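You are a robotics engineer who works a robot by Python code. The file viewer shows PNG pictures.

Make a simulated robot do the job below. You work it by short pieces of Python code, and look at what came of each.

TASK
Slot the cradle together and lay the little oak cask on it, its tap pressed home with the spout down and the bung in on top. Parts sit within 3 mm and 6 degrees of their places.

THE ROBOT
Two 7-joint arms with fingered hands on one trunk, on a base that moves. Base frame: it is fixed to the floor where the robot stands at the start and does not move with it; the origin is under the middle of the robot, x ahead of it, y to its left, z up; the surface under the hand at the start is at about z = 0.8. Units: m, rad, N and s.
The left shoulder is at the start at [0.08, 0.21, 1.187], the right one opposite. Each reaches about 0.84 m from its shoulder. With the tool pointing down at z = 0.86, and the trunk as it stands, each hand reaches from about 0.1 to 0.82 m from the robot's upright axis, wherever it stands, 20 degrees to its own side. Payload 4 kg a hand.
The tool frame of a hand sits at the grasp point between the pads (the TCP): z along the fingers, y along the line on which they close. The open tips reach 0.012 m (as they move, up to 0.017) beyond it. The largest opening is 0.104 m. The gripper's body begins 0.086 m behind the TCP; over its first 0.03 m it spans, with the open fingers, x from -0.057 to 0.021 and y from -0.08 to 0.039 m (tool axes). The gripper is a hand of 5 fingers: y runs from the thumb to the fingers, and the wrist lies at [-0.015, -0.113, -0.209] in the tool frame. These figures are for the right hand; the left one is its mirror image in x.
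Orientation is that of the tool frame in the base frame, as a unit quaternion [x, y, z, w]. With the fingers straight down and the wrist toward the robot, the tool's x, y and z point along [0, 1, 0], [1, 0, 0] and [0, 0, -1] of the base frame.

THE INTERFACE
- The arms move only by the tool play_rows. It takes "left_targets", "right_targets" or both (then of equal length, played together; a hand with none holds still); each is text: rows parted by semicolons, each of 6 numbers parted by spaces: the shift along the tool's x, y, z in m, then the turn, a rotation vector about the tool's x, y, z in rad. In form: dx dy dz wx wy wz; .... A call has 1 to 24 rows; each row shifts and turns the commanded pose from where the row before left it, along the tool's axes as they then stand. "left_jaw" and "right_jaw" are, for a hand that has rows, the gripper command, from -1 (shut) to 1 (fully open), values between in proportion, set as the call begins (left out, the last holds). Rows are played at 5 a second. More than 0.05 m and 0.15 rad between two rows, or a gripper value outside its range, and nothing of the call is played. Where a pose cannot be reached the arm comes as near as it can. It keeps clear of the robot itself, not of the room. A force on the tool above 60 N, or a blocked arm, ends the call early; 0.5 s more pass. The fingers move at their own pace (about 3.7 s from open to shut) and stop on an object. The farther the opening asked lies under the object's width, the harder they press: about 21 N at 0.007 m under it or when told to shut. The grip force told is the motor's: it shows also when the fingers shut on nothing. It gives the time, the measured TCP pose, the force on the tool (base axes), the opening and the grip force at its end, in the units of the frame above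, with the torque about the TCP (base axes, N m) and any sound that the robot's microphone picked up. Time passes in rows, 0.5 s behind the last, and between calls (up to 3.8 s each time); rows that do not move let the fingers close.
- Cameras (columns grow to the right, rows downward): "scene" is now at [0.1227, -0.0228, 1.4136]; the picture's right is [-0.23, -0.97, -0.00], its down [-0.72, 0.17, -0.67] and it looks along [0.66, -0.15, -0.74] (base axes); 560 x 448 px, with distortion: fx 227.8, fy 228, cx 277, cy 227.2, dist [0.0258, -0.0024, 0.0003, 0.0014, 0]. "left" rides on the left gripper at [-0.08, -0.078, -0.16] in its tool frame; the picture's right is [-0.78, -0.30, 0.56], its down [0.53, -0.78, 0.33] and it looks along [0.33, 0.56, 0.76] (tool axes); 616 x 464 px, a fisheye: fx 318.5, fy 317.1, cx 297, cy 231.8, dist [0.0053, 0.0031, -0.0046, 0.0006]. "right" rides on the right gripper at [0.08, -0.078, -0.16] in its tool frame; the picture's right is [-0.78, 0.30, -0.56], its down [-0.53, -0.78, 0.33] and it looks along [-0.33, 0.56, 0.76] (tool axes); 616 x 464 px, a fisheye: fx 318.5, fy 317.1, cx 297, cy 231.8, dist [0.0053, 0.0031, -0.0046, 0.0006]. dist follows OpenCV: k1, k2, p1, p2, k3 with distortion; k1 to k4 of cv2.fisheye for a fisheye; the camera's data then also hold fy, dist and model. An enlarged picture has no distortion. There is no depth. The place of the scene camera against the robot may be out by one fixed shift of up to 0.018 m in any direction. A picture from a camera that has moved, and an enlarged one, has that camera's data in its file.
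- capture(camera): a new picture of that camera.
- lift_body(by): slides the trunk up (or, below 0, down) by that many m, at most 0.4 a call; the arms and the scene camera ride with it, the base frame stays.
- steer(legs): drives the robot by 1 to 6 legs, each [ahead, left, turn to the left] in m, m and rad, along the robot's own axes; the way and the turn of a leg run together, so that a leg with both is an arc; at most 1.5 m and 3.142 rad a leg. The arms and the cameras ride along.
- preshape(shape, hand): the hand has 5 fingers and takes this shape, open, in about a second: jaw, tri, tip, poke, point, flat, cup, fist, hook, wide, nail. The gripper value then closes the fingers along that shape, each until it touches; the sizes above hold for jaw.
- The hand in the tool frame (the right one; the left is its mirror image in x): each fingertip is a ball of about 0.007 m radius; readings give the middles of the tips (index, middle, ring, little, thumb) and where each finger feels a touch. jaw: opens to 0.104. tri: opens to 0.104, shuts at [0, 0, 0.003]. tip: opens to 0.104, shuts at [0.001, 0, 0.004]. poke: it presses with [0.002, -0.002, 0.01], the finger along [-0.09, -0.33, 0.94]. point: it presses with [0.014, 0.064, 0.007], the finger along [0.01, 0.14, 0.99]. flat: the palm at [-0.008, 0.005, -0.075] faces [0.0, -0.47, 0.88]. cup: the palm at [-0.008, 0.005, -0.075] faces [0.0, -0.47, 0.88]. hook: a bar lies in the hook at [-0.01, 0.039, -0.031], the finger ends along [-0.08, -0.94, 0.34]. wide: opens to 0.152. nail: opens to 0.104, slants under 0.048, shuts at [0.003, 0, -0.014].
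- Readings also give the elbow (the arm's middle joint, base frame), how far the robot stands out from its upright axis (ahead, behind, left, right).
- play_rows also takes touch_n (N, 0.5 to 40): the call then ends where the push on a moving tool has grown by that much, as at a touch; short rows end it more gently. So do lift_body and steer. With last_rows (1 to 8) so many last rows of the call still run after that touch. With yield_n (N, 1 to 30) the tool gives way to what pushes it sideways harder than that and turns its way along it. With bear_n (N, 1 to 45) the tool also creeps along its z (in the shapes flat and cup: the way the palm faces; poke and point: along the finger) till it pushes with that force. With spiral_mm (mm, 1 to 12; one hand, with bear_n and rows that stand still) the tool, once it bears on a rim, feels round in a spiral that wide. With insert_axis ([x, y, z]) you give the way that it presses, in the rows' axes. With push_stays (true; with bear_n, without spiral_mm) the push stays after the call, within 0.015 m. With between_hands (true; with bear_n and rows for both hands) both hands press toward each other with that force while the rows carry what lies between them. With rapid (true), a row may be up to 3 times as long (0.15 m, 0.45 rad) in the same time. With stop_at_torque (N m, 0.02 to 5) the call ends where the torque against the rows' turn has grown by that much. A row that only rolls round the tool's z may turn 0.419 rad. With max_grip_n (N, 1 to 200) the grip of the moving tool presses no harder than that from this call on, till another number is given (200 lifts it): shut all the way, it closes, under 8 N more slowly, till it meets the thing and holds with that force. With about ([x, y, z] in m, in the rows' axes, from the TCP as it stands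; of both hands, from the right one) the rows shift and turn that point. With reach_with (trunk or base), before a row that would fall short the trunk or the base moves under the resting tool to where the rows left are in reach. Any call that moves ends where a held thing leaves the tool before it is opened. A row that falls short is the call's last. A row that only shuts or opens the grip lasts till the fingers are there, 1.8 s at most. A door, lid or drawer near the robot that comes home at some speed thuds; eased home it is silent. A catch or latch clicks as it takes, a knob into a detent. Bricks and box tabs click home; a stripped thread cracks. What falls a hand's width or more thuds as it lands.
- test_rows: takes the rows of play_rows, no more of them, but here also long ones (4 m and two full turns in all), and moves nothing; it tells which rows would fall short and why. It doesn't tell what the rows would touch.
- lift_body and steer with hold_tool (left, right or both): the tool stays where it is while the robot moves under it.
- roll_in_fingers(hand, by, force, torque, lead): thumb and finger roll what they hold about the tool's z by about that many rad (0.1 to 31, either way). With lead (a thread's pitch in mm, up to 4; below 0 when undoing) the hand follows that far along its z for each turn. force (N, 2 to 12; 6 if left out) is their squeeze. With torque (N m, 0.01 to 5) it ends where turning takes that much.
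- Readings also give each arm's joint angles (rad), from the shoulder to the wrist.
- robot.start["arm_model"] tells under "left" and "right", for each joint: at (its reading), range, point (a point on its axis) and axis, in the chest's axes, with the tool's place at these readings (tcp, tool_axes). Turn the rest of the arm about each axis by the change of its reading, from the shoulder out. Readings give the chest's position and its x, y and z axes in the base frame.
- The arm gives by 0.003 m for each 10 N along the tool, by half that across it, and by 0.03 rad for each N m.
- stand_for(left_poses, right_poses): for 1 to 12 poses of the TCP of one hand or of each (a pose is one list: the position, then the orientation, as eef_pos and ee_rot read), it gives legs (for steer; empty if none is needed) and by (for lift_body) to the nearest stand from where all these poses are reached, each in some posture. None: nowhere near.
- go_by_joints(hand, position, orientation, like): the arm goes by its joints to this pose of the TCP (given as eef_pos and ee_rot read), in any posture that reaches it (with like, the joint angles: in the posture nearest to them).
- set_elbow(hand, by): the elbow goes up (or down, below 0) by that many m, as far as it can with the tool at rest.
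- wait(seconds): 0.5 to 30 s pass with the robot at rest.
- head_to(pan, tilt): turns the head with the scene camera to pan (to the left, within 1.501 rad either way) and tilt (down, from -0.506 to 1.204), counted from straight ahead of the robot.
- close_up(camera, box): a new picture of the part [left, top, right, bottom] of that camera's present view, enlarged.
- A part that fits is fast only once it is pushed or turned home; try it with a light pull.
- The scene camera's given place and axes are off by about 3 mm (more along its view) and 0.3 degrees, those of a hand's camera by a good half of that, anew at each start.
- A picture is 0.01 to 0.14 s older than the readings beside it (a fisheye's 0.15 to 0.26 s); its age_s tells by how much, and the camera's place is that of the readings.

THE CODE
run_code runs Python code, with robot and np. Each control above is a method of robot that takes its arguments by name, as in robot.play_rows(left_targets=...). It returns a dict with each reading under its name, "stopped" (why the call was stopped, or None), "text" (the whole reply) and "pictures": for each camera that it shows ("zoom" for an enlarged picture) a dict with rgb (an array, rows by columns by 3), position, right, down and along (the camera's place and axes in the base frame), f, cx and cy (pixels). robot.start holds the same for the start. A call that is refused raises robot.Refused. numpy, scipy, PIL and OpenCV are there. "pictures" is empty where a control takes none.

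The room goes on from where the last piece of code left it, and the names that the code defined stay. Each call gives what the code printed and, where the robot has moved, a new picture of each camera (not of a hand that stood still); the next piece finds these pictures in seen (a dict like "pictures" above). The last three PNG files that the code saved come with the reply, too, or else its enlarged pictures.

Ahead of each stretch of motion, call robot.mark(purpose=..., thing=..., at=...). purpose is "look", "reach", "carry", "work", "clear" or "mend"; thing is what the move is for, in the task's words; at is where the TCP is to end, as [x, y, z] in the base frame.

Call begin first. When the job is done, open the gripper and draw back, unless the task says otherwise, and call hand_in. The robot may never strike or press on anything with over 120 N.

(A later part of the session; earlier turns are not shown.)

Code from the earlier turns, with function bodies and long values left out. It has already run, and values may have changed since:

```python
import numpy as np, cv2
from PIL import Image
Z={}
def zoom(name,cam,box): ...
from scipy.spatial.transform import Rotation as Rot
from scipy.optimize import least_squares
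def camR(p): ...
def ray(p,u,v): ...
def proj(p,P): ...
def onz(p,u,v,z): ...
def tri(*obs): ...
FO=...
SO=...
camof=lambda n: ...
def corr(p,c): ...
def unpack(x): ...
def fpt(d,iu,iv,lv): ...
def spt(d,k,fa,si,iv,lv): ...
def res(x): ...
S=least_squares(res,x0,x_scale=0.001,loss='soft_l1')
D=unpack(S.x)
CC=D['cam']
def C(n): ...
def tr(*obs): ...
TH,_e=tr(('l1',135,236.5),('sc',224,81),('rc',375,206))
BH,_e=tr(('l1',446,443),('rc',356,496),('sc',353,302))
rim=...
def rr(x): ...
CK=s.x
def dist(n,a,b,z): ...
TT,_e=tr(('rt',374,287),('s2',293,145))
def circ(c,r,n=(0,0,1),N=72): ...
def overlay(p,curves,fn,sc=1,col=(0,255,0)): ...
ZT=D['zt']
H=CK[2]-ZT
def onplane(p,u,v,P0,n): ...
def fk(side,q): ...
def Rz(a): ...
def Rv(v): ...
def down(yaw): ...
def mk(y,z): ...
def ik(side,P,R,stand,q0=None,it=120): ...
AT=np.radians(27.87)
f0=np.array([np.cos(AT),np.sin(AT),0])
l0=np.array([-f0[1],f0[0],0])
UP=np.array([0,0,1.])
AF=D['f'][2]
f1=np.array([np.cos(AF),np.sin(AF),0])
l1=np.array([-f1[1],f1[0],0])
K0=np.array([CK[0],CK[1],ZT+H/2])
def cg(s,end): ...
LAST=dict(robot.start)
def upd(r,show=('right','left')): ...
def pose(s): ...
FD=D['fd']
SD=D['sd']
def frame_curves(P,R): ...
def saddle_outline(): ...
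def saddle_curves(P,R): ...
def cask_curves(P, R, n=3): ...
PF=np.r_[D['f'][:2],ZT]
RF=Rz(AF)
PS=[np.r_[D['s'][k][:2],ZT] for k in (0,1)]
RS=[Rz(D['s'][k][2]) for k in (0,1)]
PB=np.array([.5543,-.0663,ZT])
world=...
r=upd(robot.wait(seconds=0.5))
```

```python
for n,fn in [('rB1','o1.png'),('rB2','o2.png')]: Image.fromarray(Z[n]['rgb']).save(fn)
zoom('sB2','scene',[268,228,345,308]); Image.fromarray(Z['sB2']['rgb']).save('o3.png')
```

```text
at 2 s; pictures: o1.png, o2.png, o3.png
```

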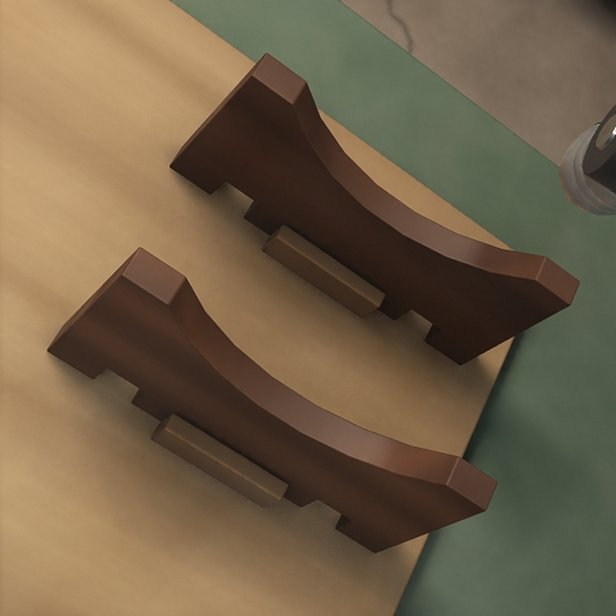

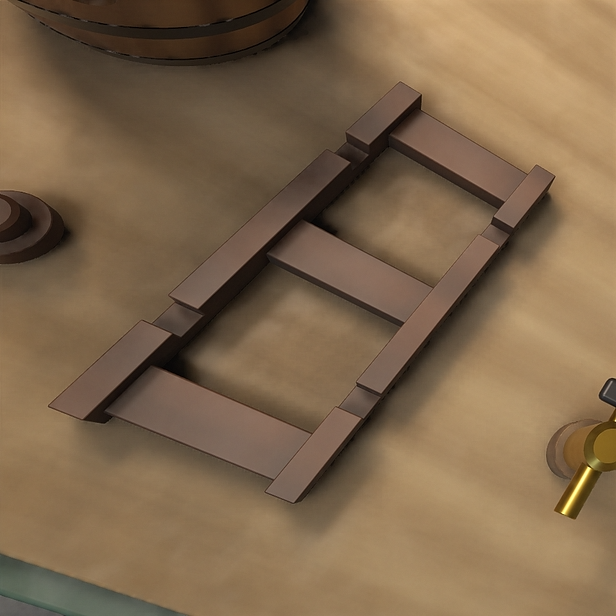

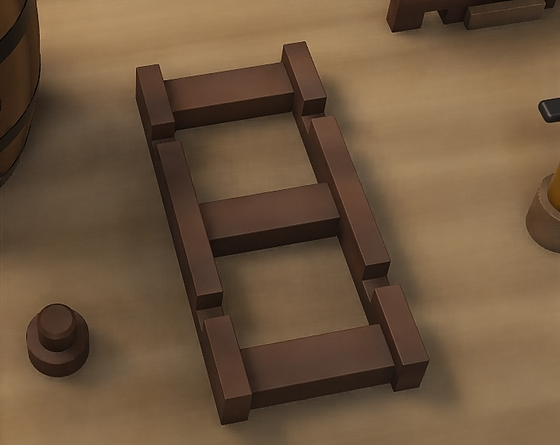

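```python
zoom('lB2','left',[500,145,616,350]); zoom('lB3','left',[355,125,515,285]); zoom('rB3','right',[145,315,205,375])
```

```text
at 2 s; pictures: 039_zoom.png, 040_zoom.png, 041_zoom.png
```

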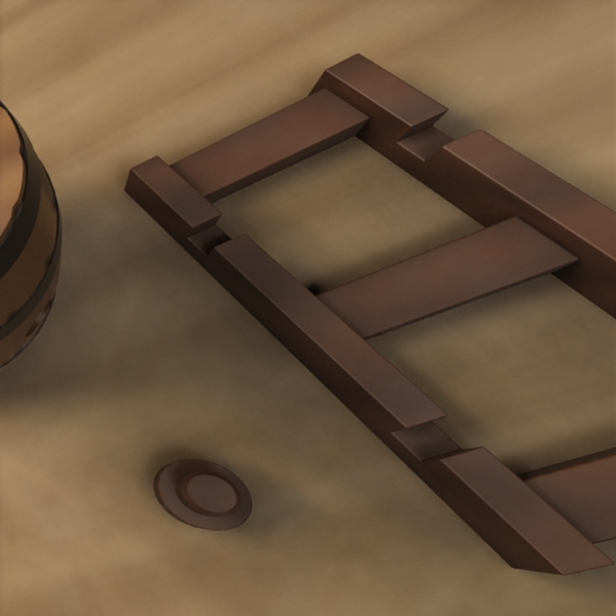

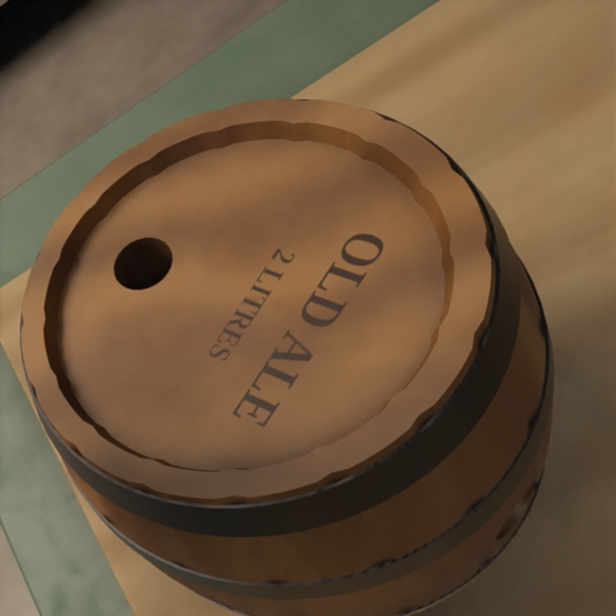

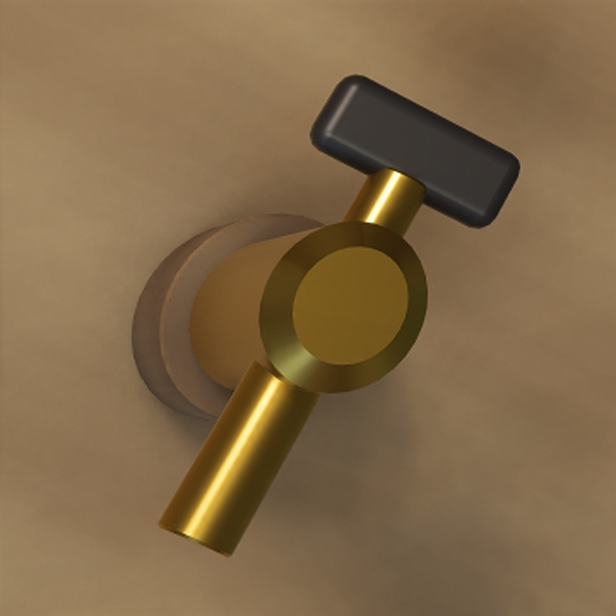

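```python
FO+=[('rB2',0,0,0,48,406),('rB2',0,1,0,81,420),('rB2',1,0,0,141,320),('rB2',1,1,0,172,334),('rB2',2,0,0,168,295),('rB2',2,1,0,198,309),('rB2',3,0,0,327,149),('rB2',3,1,0,350,162),('rB2',4,0,0,346,131),('rB2',4,1,0,369,144),('rB2',5,0,0,401,81),('rB2',5,1,0,422,94),
('rB2',0,2,0,265,492),('rB2',0,3,0,295,503),('rB2',1,2,0,335,406),('rB2',1,3,0,362,418),('rB2',2,2,0,355,382),('rB2',2,3,0,381,393),('rB2',3,2,0,479,235),('rB2',3,3,0,500,246),('rB2',4,2,0,493,217),('rB2',4,3,0,514,228),('rB2',5,2,0,537,165),('rB2',5,3,0,556,176),
('lB2',5,0,0,131,170),('lB2',5,1,0,157,156),('lB2',4,0,0,192,228),('lB2',4,1,0,221,214),('lB2',3,0,0,215,248),('lB2',3,1,0,245,235),('lB2',2,0,0,405,427),('lB2',2,1,0,446,414),('lB2',1,0,0,439,459),('lB2',1,1,0,483,447),('lB2',0,0,0,561,574),('lB2',0,1,0,614,563),('lB2',0,0,2,514,567),
('lB2',5,2,0,327,69),('lB2',5,3,0,359,53),('lB2',4,2,0,412,127),('lB2',4,3,0,448,111),('lB2',3,2,0,442,146),('lB2',3,3,0,481,130),
('sB2',5,0,0,136,68),('sB2',5,1,0,158,64),('sB2',4,0,0,151,126),('sB2',4,1,0,175,122),('sB2',3,0,0,157,144),('sB2',3,1,0,180,141),('sB2',2,0,0,197,296),('sB2',2,1,0,223,292),('sB2',1,0,0,204,319),('sB2',1,1,0,229,315),('sB2',0,0,0,225,399),('sB2',0,1,0,252,394),('sB2',0,0,2,222,424),('sB2',0,1,2,247,420),
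('sB2',5,2,0,284,44),('sB2',5,3,0,305,41),('sB2',4,2,0,304,101),('sB2',4,3,0,326,97),('sB2',3,2,0,311,119),('sB2',3,3,0,334,116),('sB2',2,2,0,365,266),('sB2',2,3,0,390,262),('sB2',1,2,0,374,288),('sB2',1,3,0,399,285),('sB2',0,2,0,403,365),('sB2',0,3,0,429,360),('sB2',0,2,2,394,391),('sB2',0,3,2,419,387)]
SO+=[('rB1',0,-1,1,0,0,121,274),('rB1',0,1,1,0,0,140,247),('rB1',0,-1,1,1,0,168,305),('rB1',0,1,1,1,0,186,277),('rB1',0,-1,1,0,2,47,350),('rB1',0,-1,1,2,2,94,379),('rB1',0,-1,1,3,2,131,402),('rB1',0,-1,-1,2,2,335,528),('rB1',0,-1,-1,0,2,375,553),('rB1',0,-1,-1,0,0,486,510),('rB1',0,-1,-1,1,0,446,484),('rB1',0,1,-1,0,0,498,483),('rB1',0,1,-1,1,0,459,457),
('rB1',1,-1,1,0,0,252,76),('rB1',1,1,1,0,0,267,53),('rB1',1,-1,1,1,0,293,105),('rB1',1,1,1,1,0,307,82),('rB1',1,-1,1,0,2,169,166),('rB1',1,-1,1,2,2,210,194),('rB1',1,-1,1,3,2,244,217),('rB1',1,-1,-1,2,2,424,341),('rB1',1,-1,-1,0,2,461,366),('rB1',1,-1,-1,0,0,570,306),('rB1',1,-1,-1,1,0,535,280),('rB1',1,1,-1,0,0,580,282),('rB1',1,1,-1,1,0,546,257)]
PO={'bung':[('rb',308,272),('lb',296.5,264),('sb',263.5,161.5),('lB2',212,493),('sB2',55.5,319)],
'th':[('l1',135,236.5),('sc',224,81),('rc',375,206),('lB3',143.3,263.5)],
'bh':[('l1',446,443),('rc',356,496),('sc',353,302)],
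'tt':[('rt',374,287),('s2',293,145),('rB3',350,305)]}
PN=list(PO)
def shot(n): return n[0]+(n[1] if n[1].isupper() else '0')
def BA(x0):
    global SH
    names=set([o[0] for o in FO+SO]+[o[0] for v in PO.values() for o in v]); SH=sorted(set(shot(n) for n in names))
    def res(x):
        d=unpack(x); r=[]; pp=x[42:54].reshape(4,3); sh=dict(zip(SH,x[54:].reshape(-1,6)))
        Cc={}
        for n in names:
            q=corr(Z[n],d['cam'][camof(n)]+sh[shot(n)]); Cc[n]=(q['position'],np.array([q['right'],q['down'],q['along']]),q['f'],np.array([q['cx'],q['cy']]))
        def pj(n,P):
            o,R,f,c=Cc[n]; Q=R@(P-o); return c+f*Q[:2]/Q[2]
        for n,iu,iv,lv,u,v in FO: r+=list(pj(n,fpt(d,iu,iv,lv))-[u,v])
        for n,k,fa,si,iv,lv,u,v in SO: r+=list(pj(n,spt(d,k,fa,si,iv,lv))-[u,v])
        for i,k in enumerate(PN):
            for n,u,v in PO[k]: r+=list(pj(n,pp[i])-[u,v])
        for c,(sp,sr) in dict(right=(.0017,.003),left=(.0017,.003),scene=(.012,.005)).items():
            r+=list(d['cam'][c][:3]/sp)+list(d['cam'][c][3:]/sr)
        for k in SH: r+=list(sh[k][:3]/.0008)+list(sh[k][3:]/.001)
        return np.array(r)
    S=least_squares(res,np.r_[x0[:54],np.zeros(6*len(SH))],x_scale=0.001,loss='soft_l1',f_scale=2)
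    r=res(S.x); print('rms',np.sqrt(np.mean(r**2)),np.abs(r).max()); cov=np.linalg.inv(S.jac.T@S.jac); print('sd',(np.sqrt(np.diag(cov))[18:22]*1000))
    return S.x
X=BA(np.r_[S.x,[.5545,-.0662,.8544],TH,BH,TT]); D=unpack(X)
for k,v in D.items(): print(k,v)
print(dict(zip(PN,X[42:54].reshape(4,3)))); 
for k,v in zip(SH,X[54:].reshape(-1,6)): print(k,v)
```

```text
rms 0.6310931982877096 3.7539516934040194
sd [2.8265 1.5851 1.4612 2.0133]
cam {'right': array([ 0.0016,  0.0006, -0.0001,  0.0023,  0.    ,  0.0006]), 'left': array([-0.0006,  0.0011,  0.0013,  0.0019, -0.0032,  0.0022]), 'scene': array([ 0.0004, -0.0121, -0.0052,  0.0021, -0.0033,  0.0011])}
zt 0.8126928246762842
f [ 0.6025 -0.1914 -0.0375]
fd [0.1048 0.0551 0.0136 0.0517 0.0384 0.0289 0.0135]
s [[ 0.7255 -0.3863 -0.036 ]
 [ 0.8154 -0.3897 -0.0368]]
sd [0.0114 0.072  0.0548 0.0528 0.0373 0.0822 0.0142]
{'bung': array([ 0.5576, -0.0649,  0.8464]), 'th': array([ 0.7339, -0.0021,  0.9966]), 'bh': array([ 0.6459, -0.0485,  0.9078]), 'tt': array([ 0.5666, -0.3503,  0.9037])}
l0 [-0.0001  0.0002  0.001   0.0001 -0.0002  0.0001]
lB [-0.0001  0.     -0.0006  0.0001 -0.0002  0.0001]
r0 [ 0.0005  0.      0.0005  0.0007 -0.0003 -0.    ]
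rB [-0.0002  0.0001 -0.0005 -0.0004  0.0003  0.0001]
s0 [ 0.      0.      0.0003  0.     -0.0001  0.0002]
sB [-0.     -0.0001 -0.0003  0.0001 -0.0001 -0.0001]
at 2 s; pictures: none, as the robot has not moved
```

```python
def refresh():
    global D,CC,ZT,FD,SD,PF,RF,AF,PS,RS,PB,TH,BH,TT,CK,H,K0,AT,f0,l0,f1,l1,RB
    D=unpack(X); CC=D['cam']; ZT=D['zt']; FD=D['fd']; SD=D['sd']; AF=D['f'][2]; PF=np.r_[D['f'][:2],ZT]; RF=Rz(AF)
    PS=[np.r_[D['s'][k][:2],ZT] for k in (0,1)]; RS=[Rz(D['s'][k][2]) for k in (0,1)]
    b,TH,BH,TT=X[42:54].reshape(4,3); PB=np.r_[b[:2],ZT]
    sh=dict(zip(SH,X[54:].reshape(-1,6)))
    def rr(x): return np.array([np.linalg.norm(onz(corr(Z[n],CC[camof(n)]+sh[shot(n)]),u,v,x[2])[:2]-x[:2])-x[3] for n,ps in rim.items() for u,v in ps])*1000
    CK=least_squares(rr,[.7,-.02,1.0,.058],x_scale=.001).x; H=CK[2]-ZT; K0=np.array([CK[0],CK[1],ZT+H/2])
    AT=np.arctan2(*(TH-BH)[1::-1]); f0=np.array([np.cos(AT),np.sin(AT),0]); l0=np.cross(UP,f0); f1=RF[:,0]; l1=RF[:,1]; RB=np.linalg.norm((BH-K0)[:2])
    print('ZT',ZT,'frame',D['f'],FD,'\nsad',D['s'].ravel(),SD,'\nbung',b,'TH',TH,'BH',BH,'TT',TT,'\nCK',CK,'H',H,'AT',np.degrees(AT),'RB',RB,'tap off',np.linalg.norm((TH-K0)[:2]))
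refresh()
def rv(R): return Rot.from_matrix(R).as_rotvec()
def lerp(a,b,t): return a[0]+(b[0]-a[0])*t, a[1]@Rv(rv(a[1].T@b[1])*t)
def dense(W,blend=.5,n=30):
    W=[(np.array(p,float),R) for p,R in W]; out=[W[0]]; cur=W[0]
    for i in range(1,len(W)):
        if i==len(W)-1: out+=[lerp(cur,W[i],t) for t in np.linspace(0,1,n)[1:]]; break
        b=blend[i-1] if isinstance(blend,list) else blend
        bi,bo=b if isinstance(b,tuple) else (b,b)
        a=lerp(W[i],W[i-1],bi); c=lerp(W[i],W[i+1],bo)
        out+=[lerp(cur,a,t) for t in np.linspace(0,1,n)[1:]]
        out+=[lerp(lerp(a,W[i],t),lerp(W[i],c,t),t) for t in np.linspace(0,1,n)[1:]]; cur=c
    return out
def plen(Dn,v,w): return np.r_[0,np.cumsum([max(np.linalg.norm(b[0]-a[0])/v,np.linalg.norm(rv(a[1].T@b[1]))/w,1e-9) for a,b in zip(Dn,Dn[1:])])]
def profile(N,ein=2,eout=3):
    k=np.arange(N); return np.minimum(1,np.minimum((k+1)/(ein+1),(N-k)/(eout+1)))
def sample(Dn,v=.04,w=.12,N=None,ein=2,eout=3):
    s=plen(Dn,v,w)
    if N is None:
        N=1
        while profile(N,ein,eout).sum()<s[-1]: N+=1
    c=np.cumsum(profile(N,ein,eout)); c=c/c[-1]*s[-1]; out=[Dn[0]]
    for x in c:
        i=min(np.searchsorted(s,x),len(s)-1); out.append(lerp(Dn[i-1],Dn[i],(x-s[i-1])/(s[i]-s[i-1])))
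    return out
def rows(Ps): return [np.r_[a[1].T@(b[0]-a[0]),rv(a[1].T@b[1])] for a,b in zip(Ps,Ps[1:])]
def txt(rs): return '; '.join(' '.join('%.6f'%x for x in r) for r in rs)
def plan(s,W,v=.04,w=.12,blend=.5,N=None,**k): return rows(sample(dense([pose(s)]+W,blend),v,w,N,**k))
def test(**k):
    r=robot.test_rows(**{s+'_targets':txt(v) for s,v in k.items()}); print(r['text']); return r
def play(s,rs,jaw=None,**k):
    for i in range(0,len(rs),24):
        a={s+'_targets':txt(rs[i:i+24])}
        if jaw is not None and i==0: a[s+'_jaw']=jaw
        r=upd(robot.play_rows(**a,**k),(s,))
        extra=[l for l in r['text'].split('\n') if not l.startswith(('clock','left_e','right_e','left_c','right_c','left_torque','right_torque','left_g','right_g','left_s','right_s','left_j','right_j','left_finger_f','right_finger_f','left_fingertips','right_fingertips','trunk','robot x','stands','chest','head','at '))]
        if extra: print('  ',extra)
        if r['stopped']: break
    return r
def jw(w): return float(np.clip(-1+2*w/.104,-1,1))
STILL=np.zeros(6)
RG=down(np.degrees(D['s'][0][2]))
def sgrasp(k): return PS[k]+RS[k]@[0,.004,.046]
rs=plan('right',[(sgrasp(0)+UP*.13,RG),(sgrasp(0)+UP*.06,RG)]); print(len(rs)); r=test(right=rs)
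```

```text
ZT 0.8126928246762842 frame [ 0.6025 -0.1914 -0.0375] [0.1048 0.0551 0.0136 0.0517 0.0384 0.0289 0.0135] 
sad [ 0.7255 -0.3863 -0.036   0.8154 -0.3897 -0.0368] [0.0114 0.072  0.0548 0.0528 0.0373 0.0822 0.0142] 
bung [ 0.5576 -0.0649  0.8464] TH [ 0.7339 -0.0021  0.9966] BH [ 0.6459 -0.0485  0.9078] TT [ 0.5666 -0.3503  0.9037] 
CK [ 0.7082 -0.0156  1.0023  0.0584] H 0.18965555339150708 AT 27.82919293204422 RB 0.0704364041398525 tap off 0.02899244045550328
10
every row is in reach
right fingertips at the last pose, as now bent (base frame): [[0.783, -0.376, 0.917], [0.784, -0.394, 0.916], [0.783, -0.411, 0.92], [0.781, -0.425, 0.939], [0.666, -0.379, 0.918]]
at 2 s; pictures: scene
```

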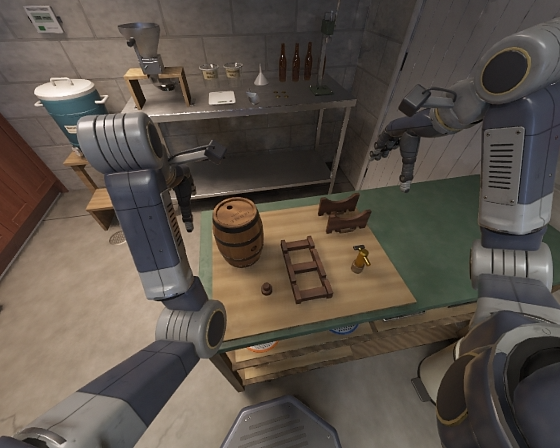

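```python
robot.mark(purpose='reach',thing='first cradle saddle',at=sgrasp(0).round(4).tolist())
r=play('right',rs,jaw=jw(.04)); print(sgrasp(0)+UP*.06, r['right_fingertips'],r['chest position'])
zoom('rC1','right',[130,130,400,400])
```

```text
t 5.3 stopped: None
  right pos [0.7255, -0.381, 0.9188] q [0.719, 0.695, 0.0, 0.001] F [0.0, 0.6, -0.2] T [-0.01, 0.01, -0.01] w 0.04 grip 0.1
   ["right joints allow a turn about the tool's z of: [2.269, -1.396]"]
[ 0.7257 -0.3823  0.9187] [[0.0059, 0.0274, 0.0035], [-0.0107, 0.0276, 0.0042], [-0.0263, 0.0287, 0.001], [-0.0428, 0.0302, -0.0114], [0.0001, -0.0268, 0.003]] [0.1235, -0.0018, 1.1878]
at 5 s; pictures: scene, right, 045_zoom.png
```

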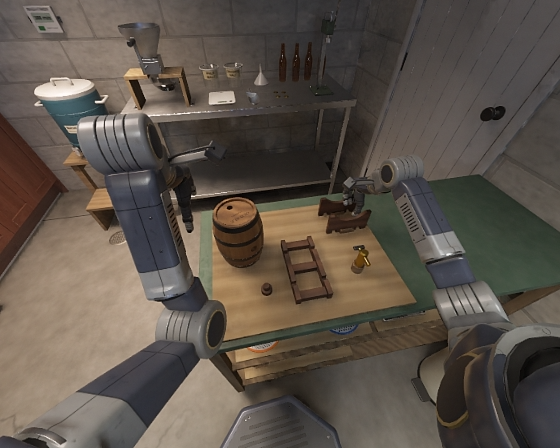

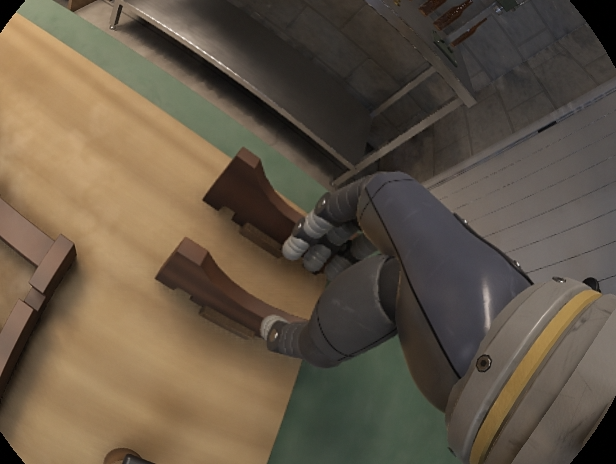

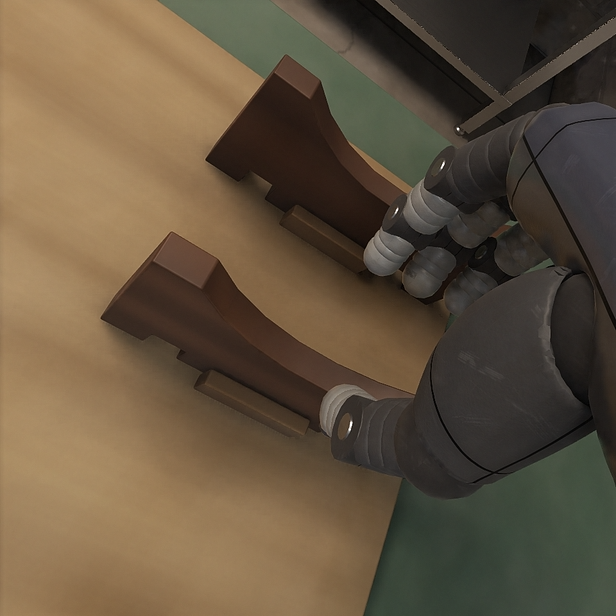

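```python
SO+=[('rC1',0,-1,1,0,0,154,261),('rC1',0,1,1,0,0,171,231),('rC1',0,-1,1,1,0,202,288),('rC1',0,1,1,1,0,218,259),('rC1',0,-1,1,0,2,100,319),('rC1',0,-1,1,2,2,142,340),('rC1',0,-1,1,3,2,176,357),
('rC1',1,-1,1,0,0,275,72),('rC1',1,1,1,0,0,285,54),('rC1',1,-1,1,1,0,311,98),('rC1',1,1,1,1,0,320,80),('rC1',1,-1,1,0,2,205,159),('rC1',1,-1,1,2,2,237,181),('rC1',1,-1,1,3,2,264,199)]
X=BA(X); refresh(); print(D['cam'])
for k,v in zip(SH,X[54:].reshape(-1,6)): print(k,v)
zoom('rC2','right',[0,222,100,332])
```

```text
rms 0.6353018509556747 3.840158184301913
sd [1.9314 1.3854 1.3499 1.8889]
ZT 0.8151709221660259 frame [ 0.602  -0.1911 -0.0372] [0.1043 0.0548 0.0135 0.0515 0.0382 0.0288 0.0134] 
sad [ 0.7245 -0.385  -0.0354  0.8139 -0.3884 -0.0366] [0.0113 0.0716 0.0545 0.0526 0.0372 0.0818 0.0142] 
bung [ 0.5573 -0.0652  0.8487] TH [ 0.7326 -0.0026  0.9981] BH [ 0.6452 -0.0489  0.9098] TT [ 0.5663 -0.3492  0.9058] 
CK [ 0.7071 -0.0161  1.0039  0.0581] H 0.18869876659049556 AT 27.861370127596544 RB 0.07007346973366936 tap off 0.028878163173228576
{'right': array([ 0.001 ,  0.0003, -0.0001,  0.0026,  0.0005,  0.0003]), 'left': array([-0.0003,  0.0008,  0.0008,  0.0017, -0.0029,  0.0018]), 'scene': array([ 0.0007, -0.0129, -0.0037,  0.0021, -0.0035,  0.0008])}
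l0 [-0.0001 -0.      0.001   0.0002 -0.0002  0.    ]
lB [ 0.      0.0002 -0.0008 -0.     -0.0001  0.0002]
r0 [ 0.0006 -0.0003  0.0004  0.0009 -0.0005  0.0001]
rB [-0.0002  0.0001 -0.001  -0.0004  0.0001  0.0001]
rC [-0.0001  0.0003  0.0004 -0.0002  0.0005 -0.0002]
s0 [ 0.     -0.0001  0.0004  0.0001 -0.0001  0.0002]
sB [ 0.      0.     -0.0004 -0.     -0.     -0.0001]
at 5 s; pictures: 047_zoom.png
```

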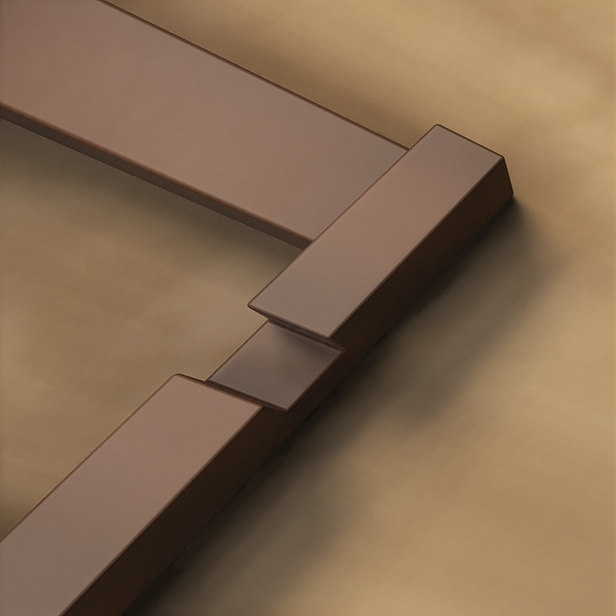

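```python
FO+=[('rC2',5,2,0,437,124),('rC2',5,3,0,504,156),('rC2',4,2,0,247,305),('rC2',4,3,0,330,338),('rC2',3,2,0,175,373),('rC2',3,3,0,263,405),('rC2',5,3,2,514,195),('rC2',3,2,1,205,380),('rC2',3,3,1,286,411),('rC2',4,3,1,346,350)]
X=BA(X); refresh()
rs=plan('right',[(sgrasp(0),RG)],v=.02)
r=play('right',rs)
if not r['stopped']:
    r=play('right',[STILL],jaw=-1); print(r['right_fingertips'])
zoom('rD1','right',[130,110,400,380])
```

```text
rms 0.6554595011576051 3.8673483650608205
sd [1.8276 1.3834 1.3524 1.8973]
ZT 0.8149030732968592 frame [ 0.602  -0.191  -0.0373] [0.1043 0.0548 0.0135 0.0515 0.0382 0.0289 0.0138] 
sad [ 0.7245 -0.385  -0.0355  0.814  -0.3883 -0.0369] [0.0113 0.0716 0.0545 0.0526 0.0372 0.0819 0.0142] 
bung [ 0.5573 -0.0651  0.8485] TH [ 0.7328 -0.0025  0.998 ] BH [ 0.6452 -0.0488  0.9096] TT [ 0.5662 -0.3492  0.9056] 
CK [ 0.7072 -0.016   1.0038  0.0581] H 0.1888691593517191 AT 27.840213186521762 RB 0.07010760465508839 tap off 0.02888385210566892
t 6.8 stopped: None
  right pos [0.7235, -0.3815, 0.8613] q [0.719, 0.695, 0.0, 0.001] F [0.1, -0.3, 0.0] T [-0.03, 0.0, -0.01] w 0.04 grip 0.0
   ["right joints allow a turn about the tool's z of: [2.094, -1.396]"]
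t 9.1 stopped: None
  right pos [0.7241, -0.3813, 0.8613] q [0.717, 0.697, -0.001, 0.001] F [1.9, -0.3, 0.9] T [0.03, -0.05, 0.13] w 0.0023 grip 20.6
   ['left_mean force: [-0.16, 0.16, 0.09]', 'right_mean force: [0.54, 0.08, 0.61]', 'right_touch: [[0.0098, 0.0016, 0.0051], [-0.0117, 0.001, 0.0031], [-0.0262, -0.0008, 0.001], [-0.0437, -0.0006, -0.0118], [0.0015, -0.0115, 0.0028]]', "right joints allow a turn about the tool's z of: [2.094, -1.396]"]
[[0.0088, 0.0046, 0.0047], [-0.0124, 0.006, 0.0037], [-0.0272, 0.0046, 0.0006], [-0.043, 0.0028, -0.0122], [0.0014, -0.0162, 0.0025]]
at 9 s; pictures: scene, right, 050_zoom.png
```

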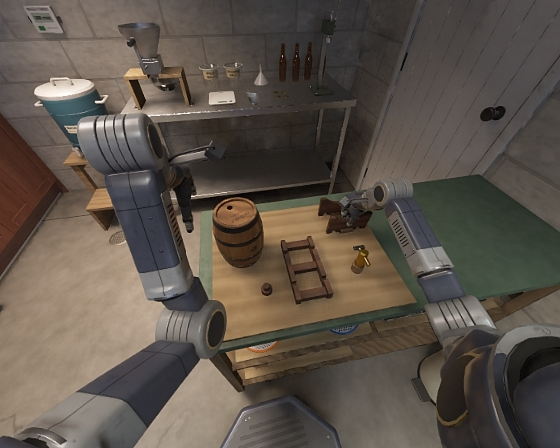

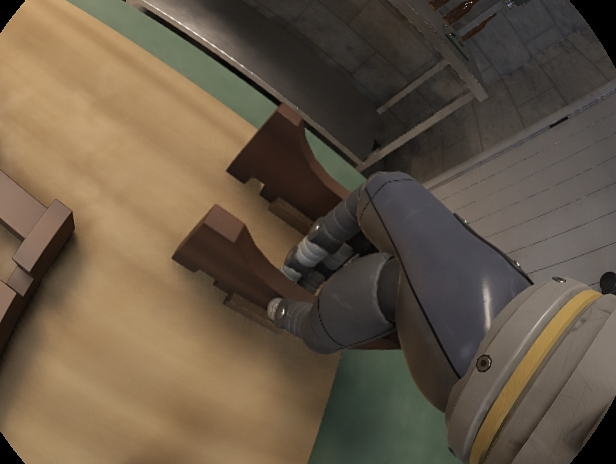

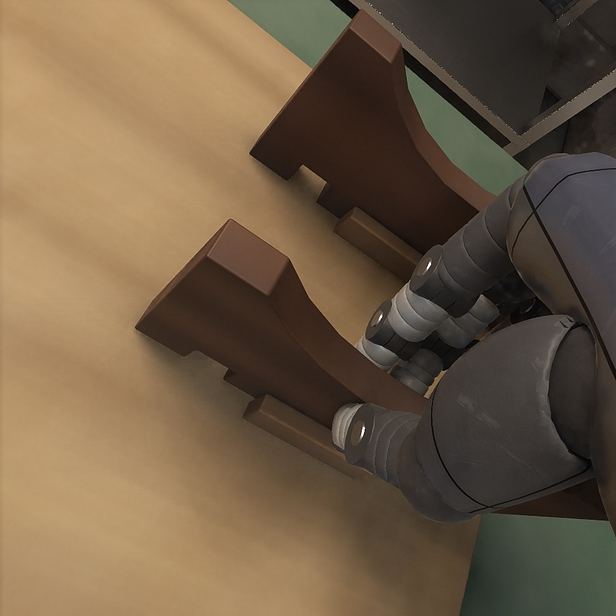

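```python
def slot(sg): return PF+f1*sg*FD[1]
p,R=pose('right'); RGF=down(np.degrees(AF))
tgt=slot(1)+RF@[.005,.004,.046]
robot.mark(purpose='carry',thing='first cradle saddle',at=tgt.round(4).tolist())
rs=plan('right',[(p+UP*.065,R),(tgt+UP*.068,RGF),(tgt+UP*.05,RGF)],v=.03,blend=[(.55,.25),(.2,.9)],ein=4)
print(len(rs)); r=play('right',rs); print(r['right_fingertips'])
zoom('rE1','right',[130,150,380,400]); zoom('sE1','scene',[262,190,342,270])
```

```text
13
t 12.3 stopped: None
  right pos [0.6631, -0.188, 0.9129] q [0.72, 0.694, 0.002, -0.004] F [-0.7, 0.1, -1.3] T [0.01, -0.02, 0.0] w 0.0004 grip 20.9
   ['right_touch: [[0.0063, 0.0027, 0.0047], [-0.0107, 0.0006, 0.004], [-0.0269, -0.0022, 0.001], -, [-0.0003, -0.01, 0.0025]]', "right joints allow a turn about the tool's z of: [0.873, -3.316]"]
[[0.0057, 0.0073, 0.0053], [-0.0113, 0.0064, 0.0035], [-0.0272, 0.0037, 0.0002], [-0.0432, 0.0023, -0.0121], [0.0015, -0.0146, 0.0026]]
at 12 s; pictures: scene, right, 053_zoom.png, 054_zoom.png
```

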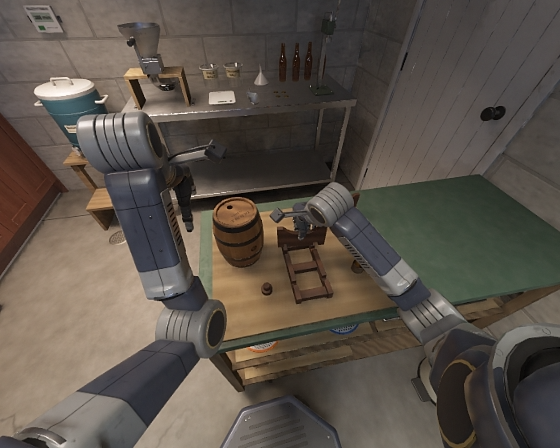

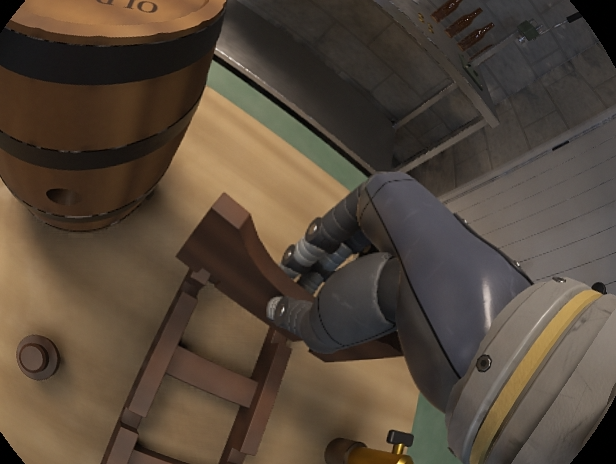

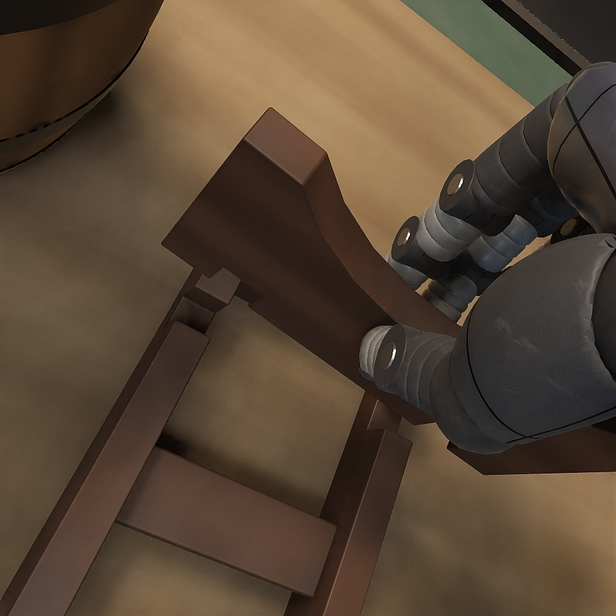

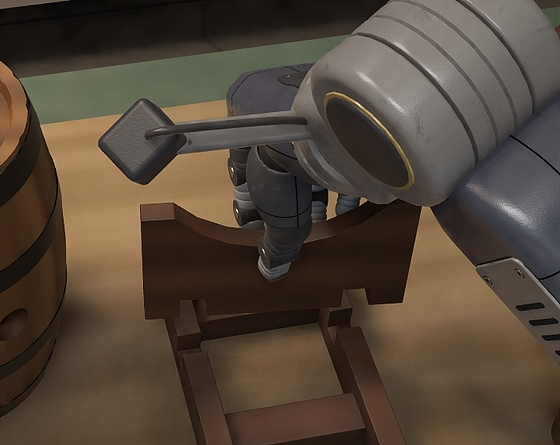

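```python
def floc(iu,iv,lv):
    L,un,g,vo,vi,h,hn=FD; return np.array([[-L,-un-g/2,-un+g/2,un-g/2,un+g/2,L][iu],[vo,vi,-vi,-vo][iv],[h,hn,0][lv]])
def sloc(fa,si,iv,lv):
    t,v0,v1,v2,v3,h,hn=SD; return np.array([fa*t/2,si*[v0,v1,v2,v3][iv],[h,hn,0][lv]])
def fit_obj(obs,fixed,P0,R0,verbose=True):
    # obs: (pic, local xyz, u, v); fixed: (pic, world xyz, u, v)
    names=sorted(set(o[0] for o in obs+fixed)); sh=sorted(set(shot(n) for n in names))
    def cams(x): 
        d=dict(zip(sh,x[6:].reshape(-1,6))); return {n:corr(Z[n],CC[camof(n)]+d[shot(n)]) for n in names}
    def res(x):
        Cc=cams(x); P=P0+x[:3]; R=Rv(x[3:6])@R0; r=[]
        for n,l,u,v in obs: r+=list(proj(Cc[n],P+R@np.array(l))[0]-[u,v])
        for n,w,u,v in fixed: r+=list(proj(Cc[n],w)[0]-[u,v])
        for d in x[6:].reshape(-1,6): r+=list(d[:3]/.001)+list(d[3:]/.002)
        return np.array(r)
    s=least_squares(res,np.zeros(6+6*len(sh)),x_scale=.001,loss='soft_l1',f_scale=2); r=res(s.x)
    if verbose:
        print('rms',np.sqrt(np.mean(r**2)).round(2),'sd',np.sqrt(np.diag(np.linalg.pinv(s.jac.T@s.jac)))[:6]*1000,dict(zip(sh,s.x[6:].reshape(-1,6))))
        for o,e in zip(obs+fixed,r[:2*len(obs+fixed)].reshape(-1,2)):
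            if np.abs(e).max()>2.5: print(o,e)
    return P0+s.x[:3],Rv(s.x[3:6])@R0,cams(s.x)
def so(n,L): return [(n,sloc(*a[:4]),a[4],a[5]) for a in L]
def fo(n,L): return [(n,PF+RF@floc(*a[:3]),a[3],a[4]) for a in L]
obs=so('rE1',[(-1,1,0,0,244,140),(1,1,0,0,271,107),(-1,1,1,0,303,185),(1,1,1,0,328,152),(-1,1,0,2,161,243),(-1,1,2,2,209,277),(-1,1,2,1,223,266),(-1,1,3,2,248,304),(-1,-1,3,2,414,425),(-1,-1,2,2,446,447),(-1,-1,0,2,485,475)])+\
so('sE1',[(-1,1,0,0,140,221),(1,1,0,0,140,205),(-1,1,1,0,173,218),(1,1,1,0,172,203),(-1,1,0,2,145,319),(-1,1,2,2,180,317),(-1,1,2,1,179,300),(-1,1,3,2,208,315),(-1,1,3,1,207,298),(-1,-1,3,2,341,307),(-1,-1,3,1,343,290),(-1,-1,2,2,368,305),(-1,-1,2,1,371,288),(-1,-1,0,2,403,303),(-1,-1,0,0,421,205)])
fx=fo('rE1',[(3,0,0,176,321),(3,1,0,209,337),(3,2,0,386,429),(3,3,0,413,442),(4,0,0,195,286),(4,1,0,226,302)])+fo('sE1',[(3,0,0,182,355),(3,1,0,206,352),(3,2,0,335,330),(3,3,0,359,327),(4,0,0,177,336),(4,1,0,200,333),(4,2,0,328,311),(4,3,0,352,308)])
Ps,Rs,Cc=fit_obj(obs,fx,slot(1)+UP*.05,RF)
print('rel to slot',RF.T@(Ps-slot(1)),np.degrees(rv(RF.T@Rs)))
zoom('lE1','left',[500,120,616,290]); overlay(C('lE1'),saddle_curves(Ps,Rs)+frame_curves(PF,RF),'o1.png')
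overlay(Cc['rE1'],saddle_curves(Ps,Rs)+frame_curves(PF,RF),'o2.png')
zoom('rE2','right',[5,325,70,390]); overlay(corr(Z['rE2'],CC['right']),[circ(PB+UP*.0336,.0078),circ(PB+UP*.017,.016)],'o3.png')
```

```text
rms 0.74 sd [0.3107 0.2546 0.6289 2.4705 3.6902 2.7846] {'rE': array([-0.0006,  0.0004, -0.0012, -0.0017, -0.0001, -0.0003]), 'sE': array([ 0.0004,  0.0001,  0.    , -0.    , -0.0002,  0.0001])}
rel to slot [ 0.0038 -0.0019  0.0494] [-1.3953 -0.0366 -7.7975]
at 12 s; pictures: o1.png, o2.png, o3.png
```

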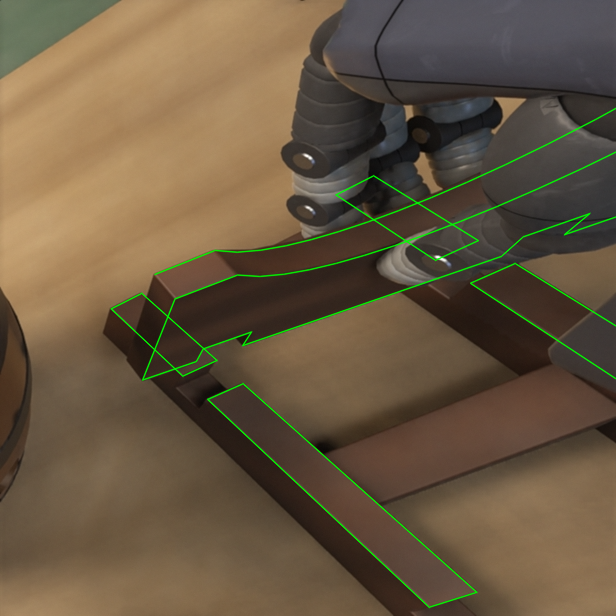

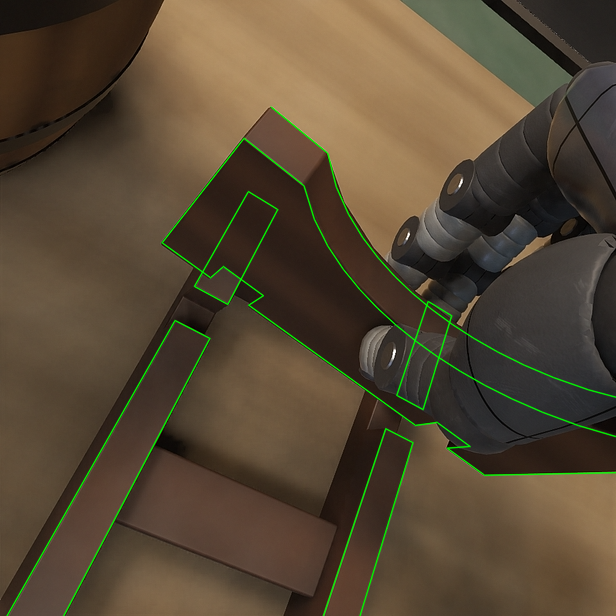

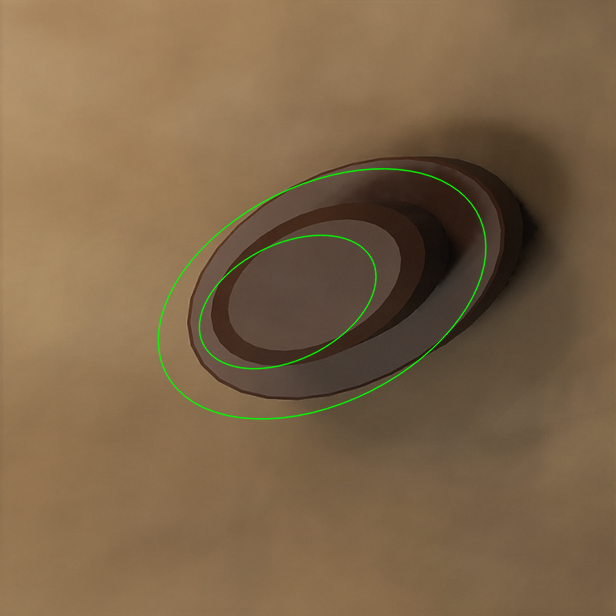

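```python
def carry(s,Pnow,Rnow,Pn,Rn):
    p,R=pose(s); dR=Rn@Rnow.T; return Pn+dR@(p-Pnow),dR@R
p,R=pose('right'); INH=(R.T@(Ps-p),R.T@Rs); print(INH[0])
rs=plan('right',[carry('right',Ps,Rs,slot(1)+UP*.033,RF),carry('right',Ps,Rs,slot(1)+UP*.020,RF)],v=.007,w=.06,blend=.2,ein=1,eout=1)
print(len(rs)); r=play('right',rs,touch_n=4)
zoom('rF1','right',[130,150,380,400]); zoom('sF1','scene',[262,195,342,275]); zoom('rF2','right',[165,235,245,315])
```

```text
[-0.0076 -0.0022  0.0485]
6
t 14.0 stopped: None
  right pos [0.6577, -0.1871, 0.8849] q [0.675, 0.737, 0.01, -0.012] F [-0.6, 0.0, -1.5] T [0.0, 0.03, -0.01] w 0.0014 grip 21.4
   ['right_touch: [[0.0069, 0.0028, 0.0049], [-0.0097, 0.0005, 0.004], [-0.0271, -0.0018, 0.0006], [-0.0419, -0.0031, -0.0119], [-0.0003, -0.0108, 0.0032]]', "right joints allow a turn about the tool's z of: [1.222, -3.142]"]
at 14 s; pictures: scene, right, 059_zoom.png, 060_zoom.png, 061_zoom.png
```

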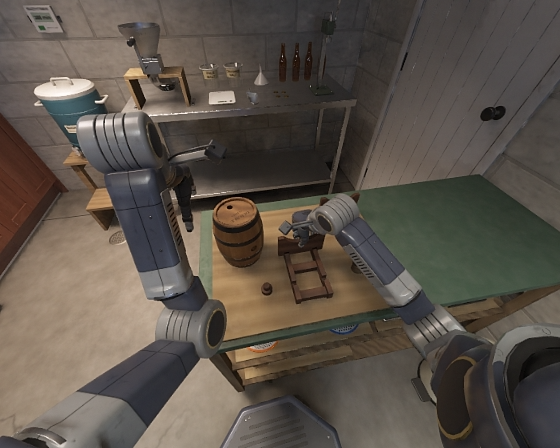

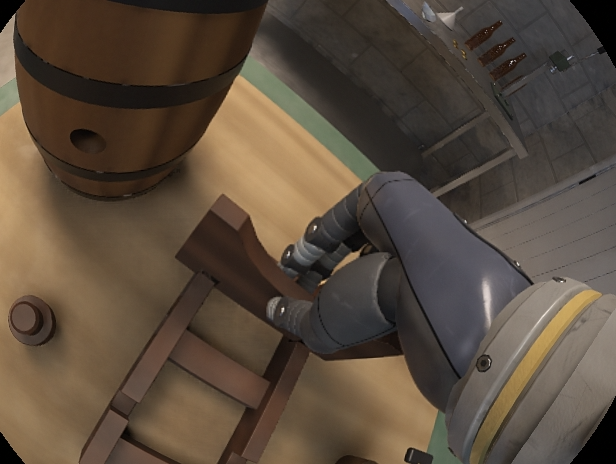

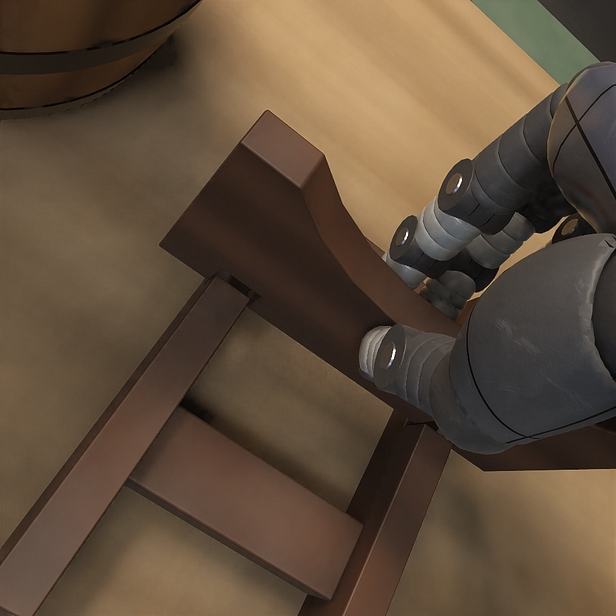

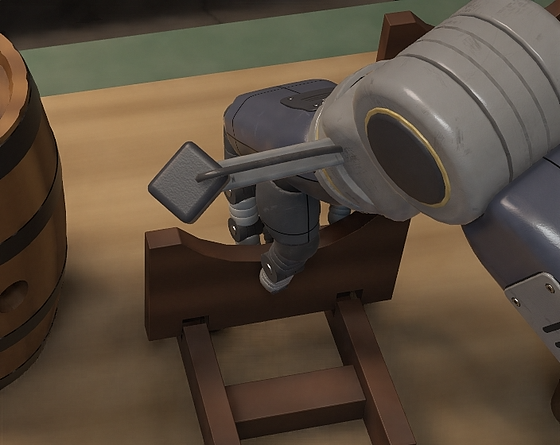

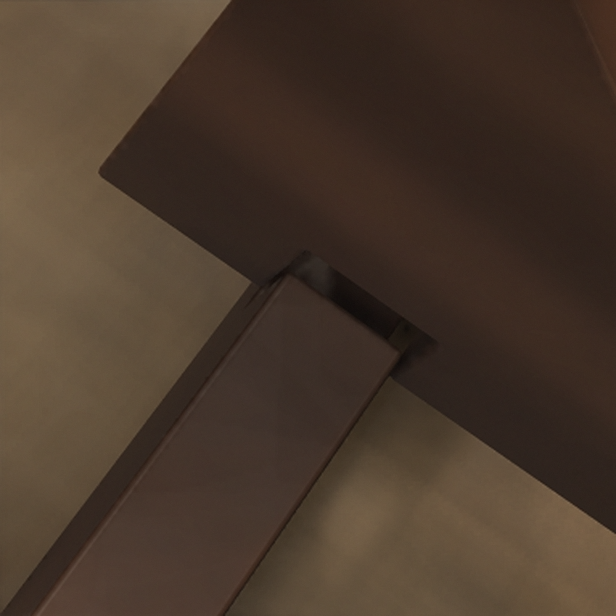

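```python
obs=so('rF1',[(-1,1,0,0,240,143),(1,1,0,0,267,109),(-1,1,1,0,300,189),(1,1,1,0,324,155),(-1,1,0,2,159,244),(-1,1,2,2,207,278),(-1,1,3,2,247,306),(-1,-1,0,2,483,471)])+\
so('rF2',[(-1,1,0,2,98,173),(-1,1,2,1,306,249),(-1,1,3,1,440,343),(-1,1,3,2,399,384)])+\
so('sF1',[(-1,1,0,0,149,248),(1,1,0,0,145,232),(-1,1,1,0,181,244),(1,1,1,0,177,228),(-1,1,0,2,149,341),(-1,1,2,1,182,319),(-1,1,3,1,207,315),(-1,-1,3,1,337,293),(-1,-1,2,1,362,289),(-1,-1,0,2,392,298)])
fx=fo('rF1',[(3,0,0,217,276),(3,1,0,250,298),(2,1,0,45,598)])+fo('rF2',[(3,0,0,288,274),(3,1,0,403,353)])+fo('sF1',[(3,0,0,182,328),(3,1,0,206,325),(3,2,0,335,303),(3,3,0,359,299)])
Ps,Rs,Cc=fit_obj(obs,fx[:2]+fx[3:],slot(1)+UP*.02,RF)
print('rel to slot',RF.T@(Ps-slot(1)),np.degrees(rv(RF.T@Rs)))
zoom('lF1','left',[520,150,616,246]); overlay(C('lF1'),saddle_curves(Ps,Rs)+frame_curves(PF,RF),'o1.png')
```

```text
rms 1.58 sd [0.342  0.1437 0.8227 2.2373 3.222  2.7287] {'rF': array([ 0.0018, -0.0003, -0.0009, -0.0001,  0.0007,  0.001 ]), 'sF': array([-0.0001,  0.    , -0.0001,  0.    ,  0.0001, -0.0007])}
('rF1', array([-0.0056, -0.0716,  0.    ]), 483, 471) [3.5161 0.1655]
('rF2', array([-0.0056,  0.0372,  0.    ]), 399, 384) [-6.7507 -9.0153]
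rel to slot [-0.0002 -0.0004  0.0216] [ 0.076  -0.2812  0.8255]
at 14 s; pictures: o1.png
```

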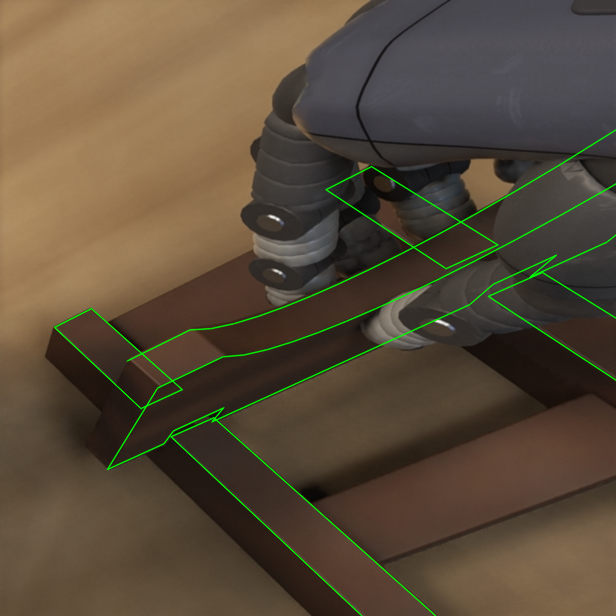

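```python
W=[carry('right',Ps,Rs,slot(1)+UP*.017,RF),carry('right',Ps,Rs,slot(1)-UP*.004,RF)]
robot.mark(purpose='work',thing='first cradle saddle into its slots',at=(W[1][0]+UP*.004).round(4).tolist())
rs=plan('right',W,v=.003,w=.02,blend=.1,ein=0,eout=2)
print(len(rs),W[1][0]); r=play('right',rs,touch_n=8); print(r['right_fingertips'])
zoom('rG1','right',[130,150,380,400]); zoom('sG1','scene',[262,200,342,280])
```

```text
10 [ 0.6582 -0.1867  0.8593]
t 16.1 stopped: None
  right pos [0.6593, -0.1859, 0.8629] q [0.677, 0.735, 0.01, -0.012] F [-1.2, 0.9, 5.5] T [-0.03, 0.01, 0.0] w 0.0015 grip 21.5
   ['right_touch: [[0.0054, 0.0028, 0.0053], [-0.0097, 0.0011, 0.0045], [-0.0267, -0.002, 0.0009], [-0.0422, -0.0027, -0.0117], [-0.0003, -0.01, 0.0031]]', "right joints allow a turn about the tool's z of: [1.222, -3.142]"]
[[0.0053, 0.0062, 0.0056], [-0.0104, 0.0062, 0.004], [-0.0274, 0.0042, -0.0003], [-0.0432, 0.0023, -0.0121], [0.0003, -0.0152, 0.0033]]
at 16 s; pictures: scene, right, 065_zoom.png, 066_zoom.png
```

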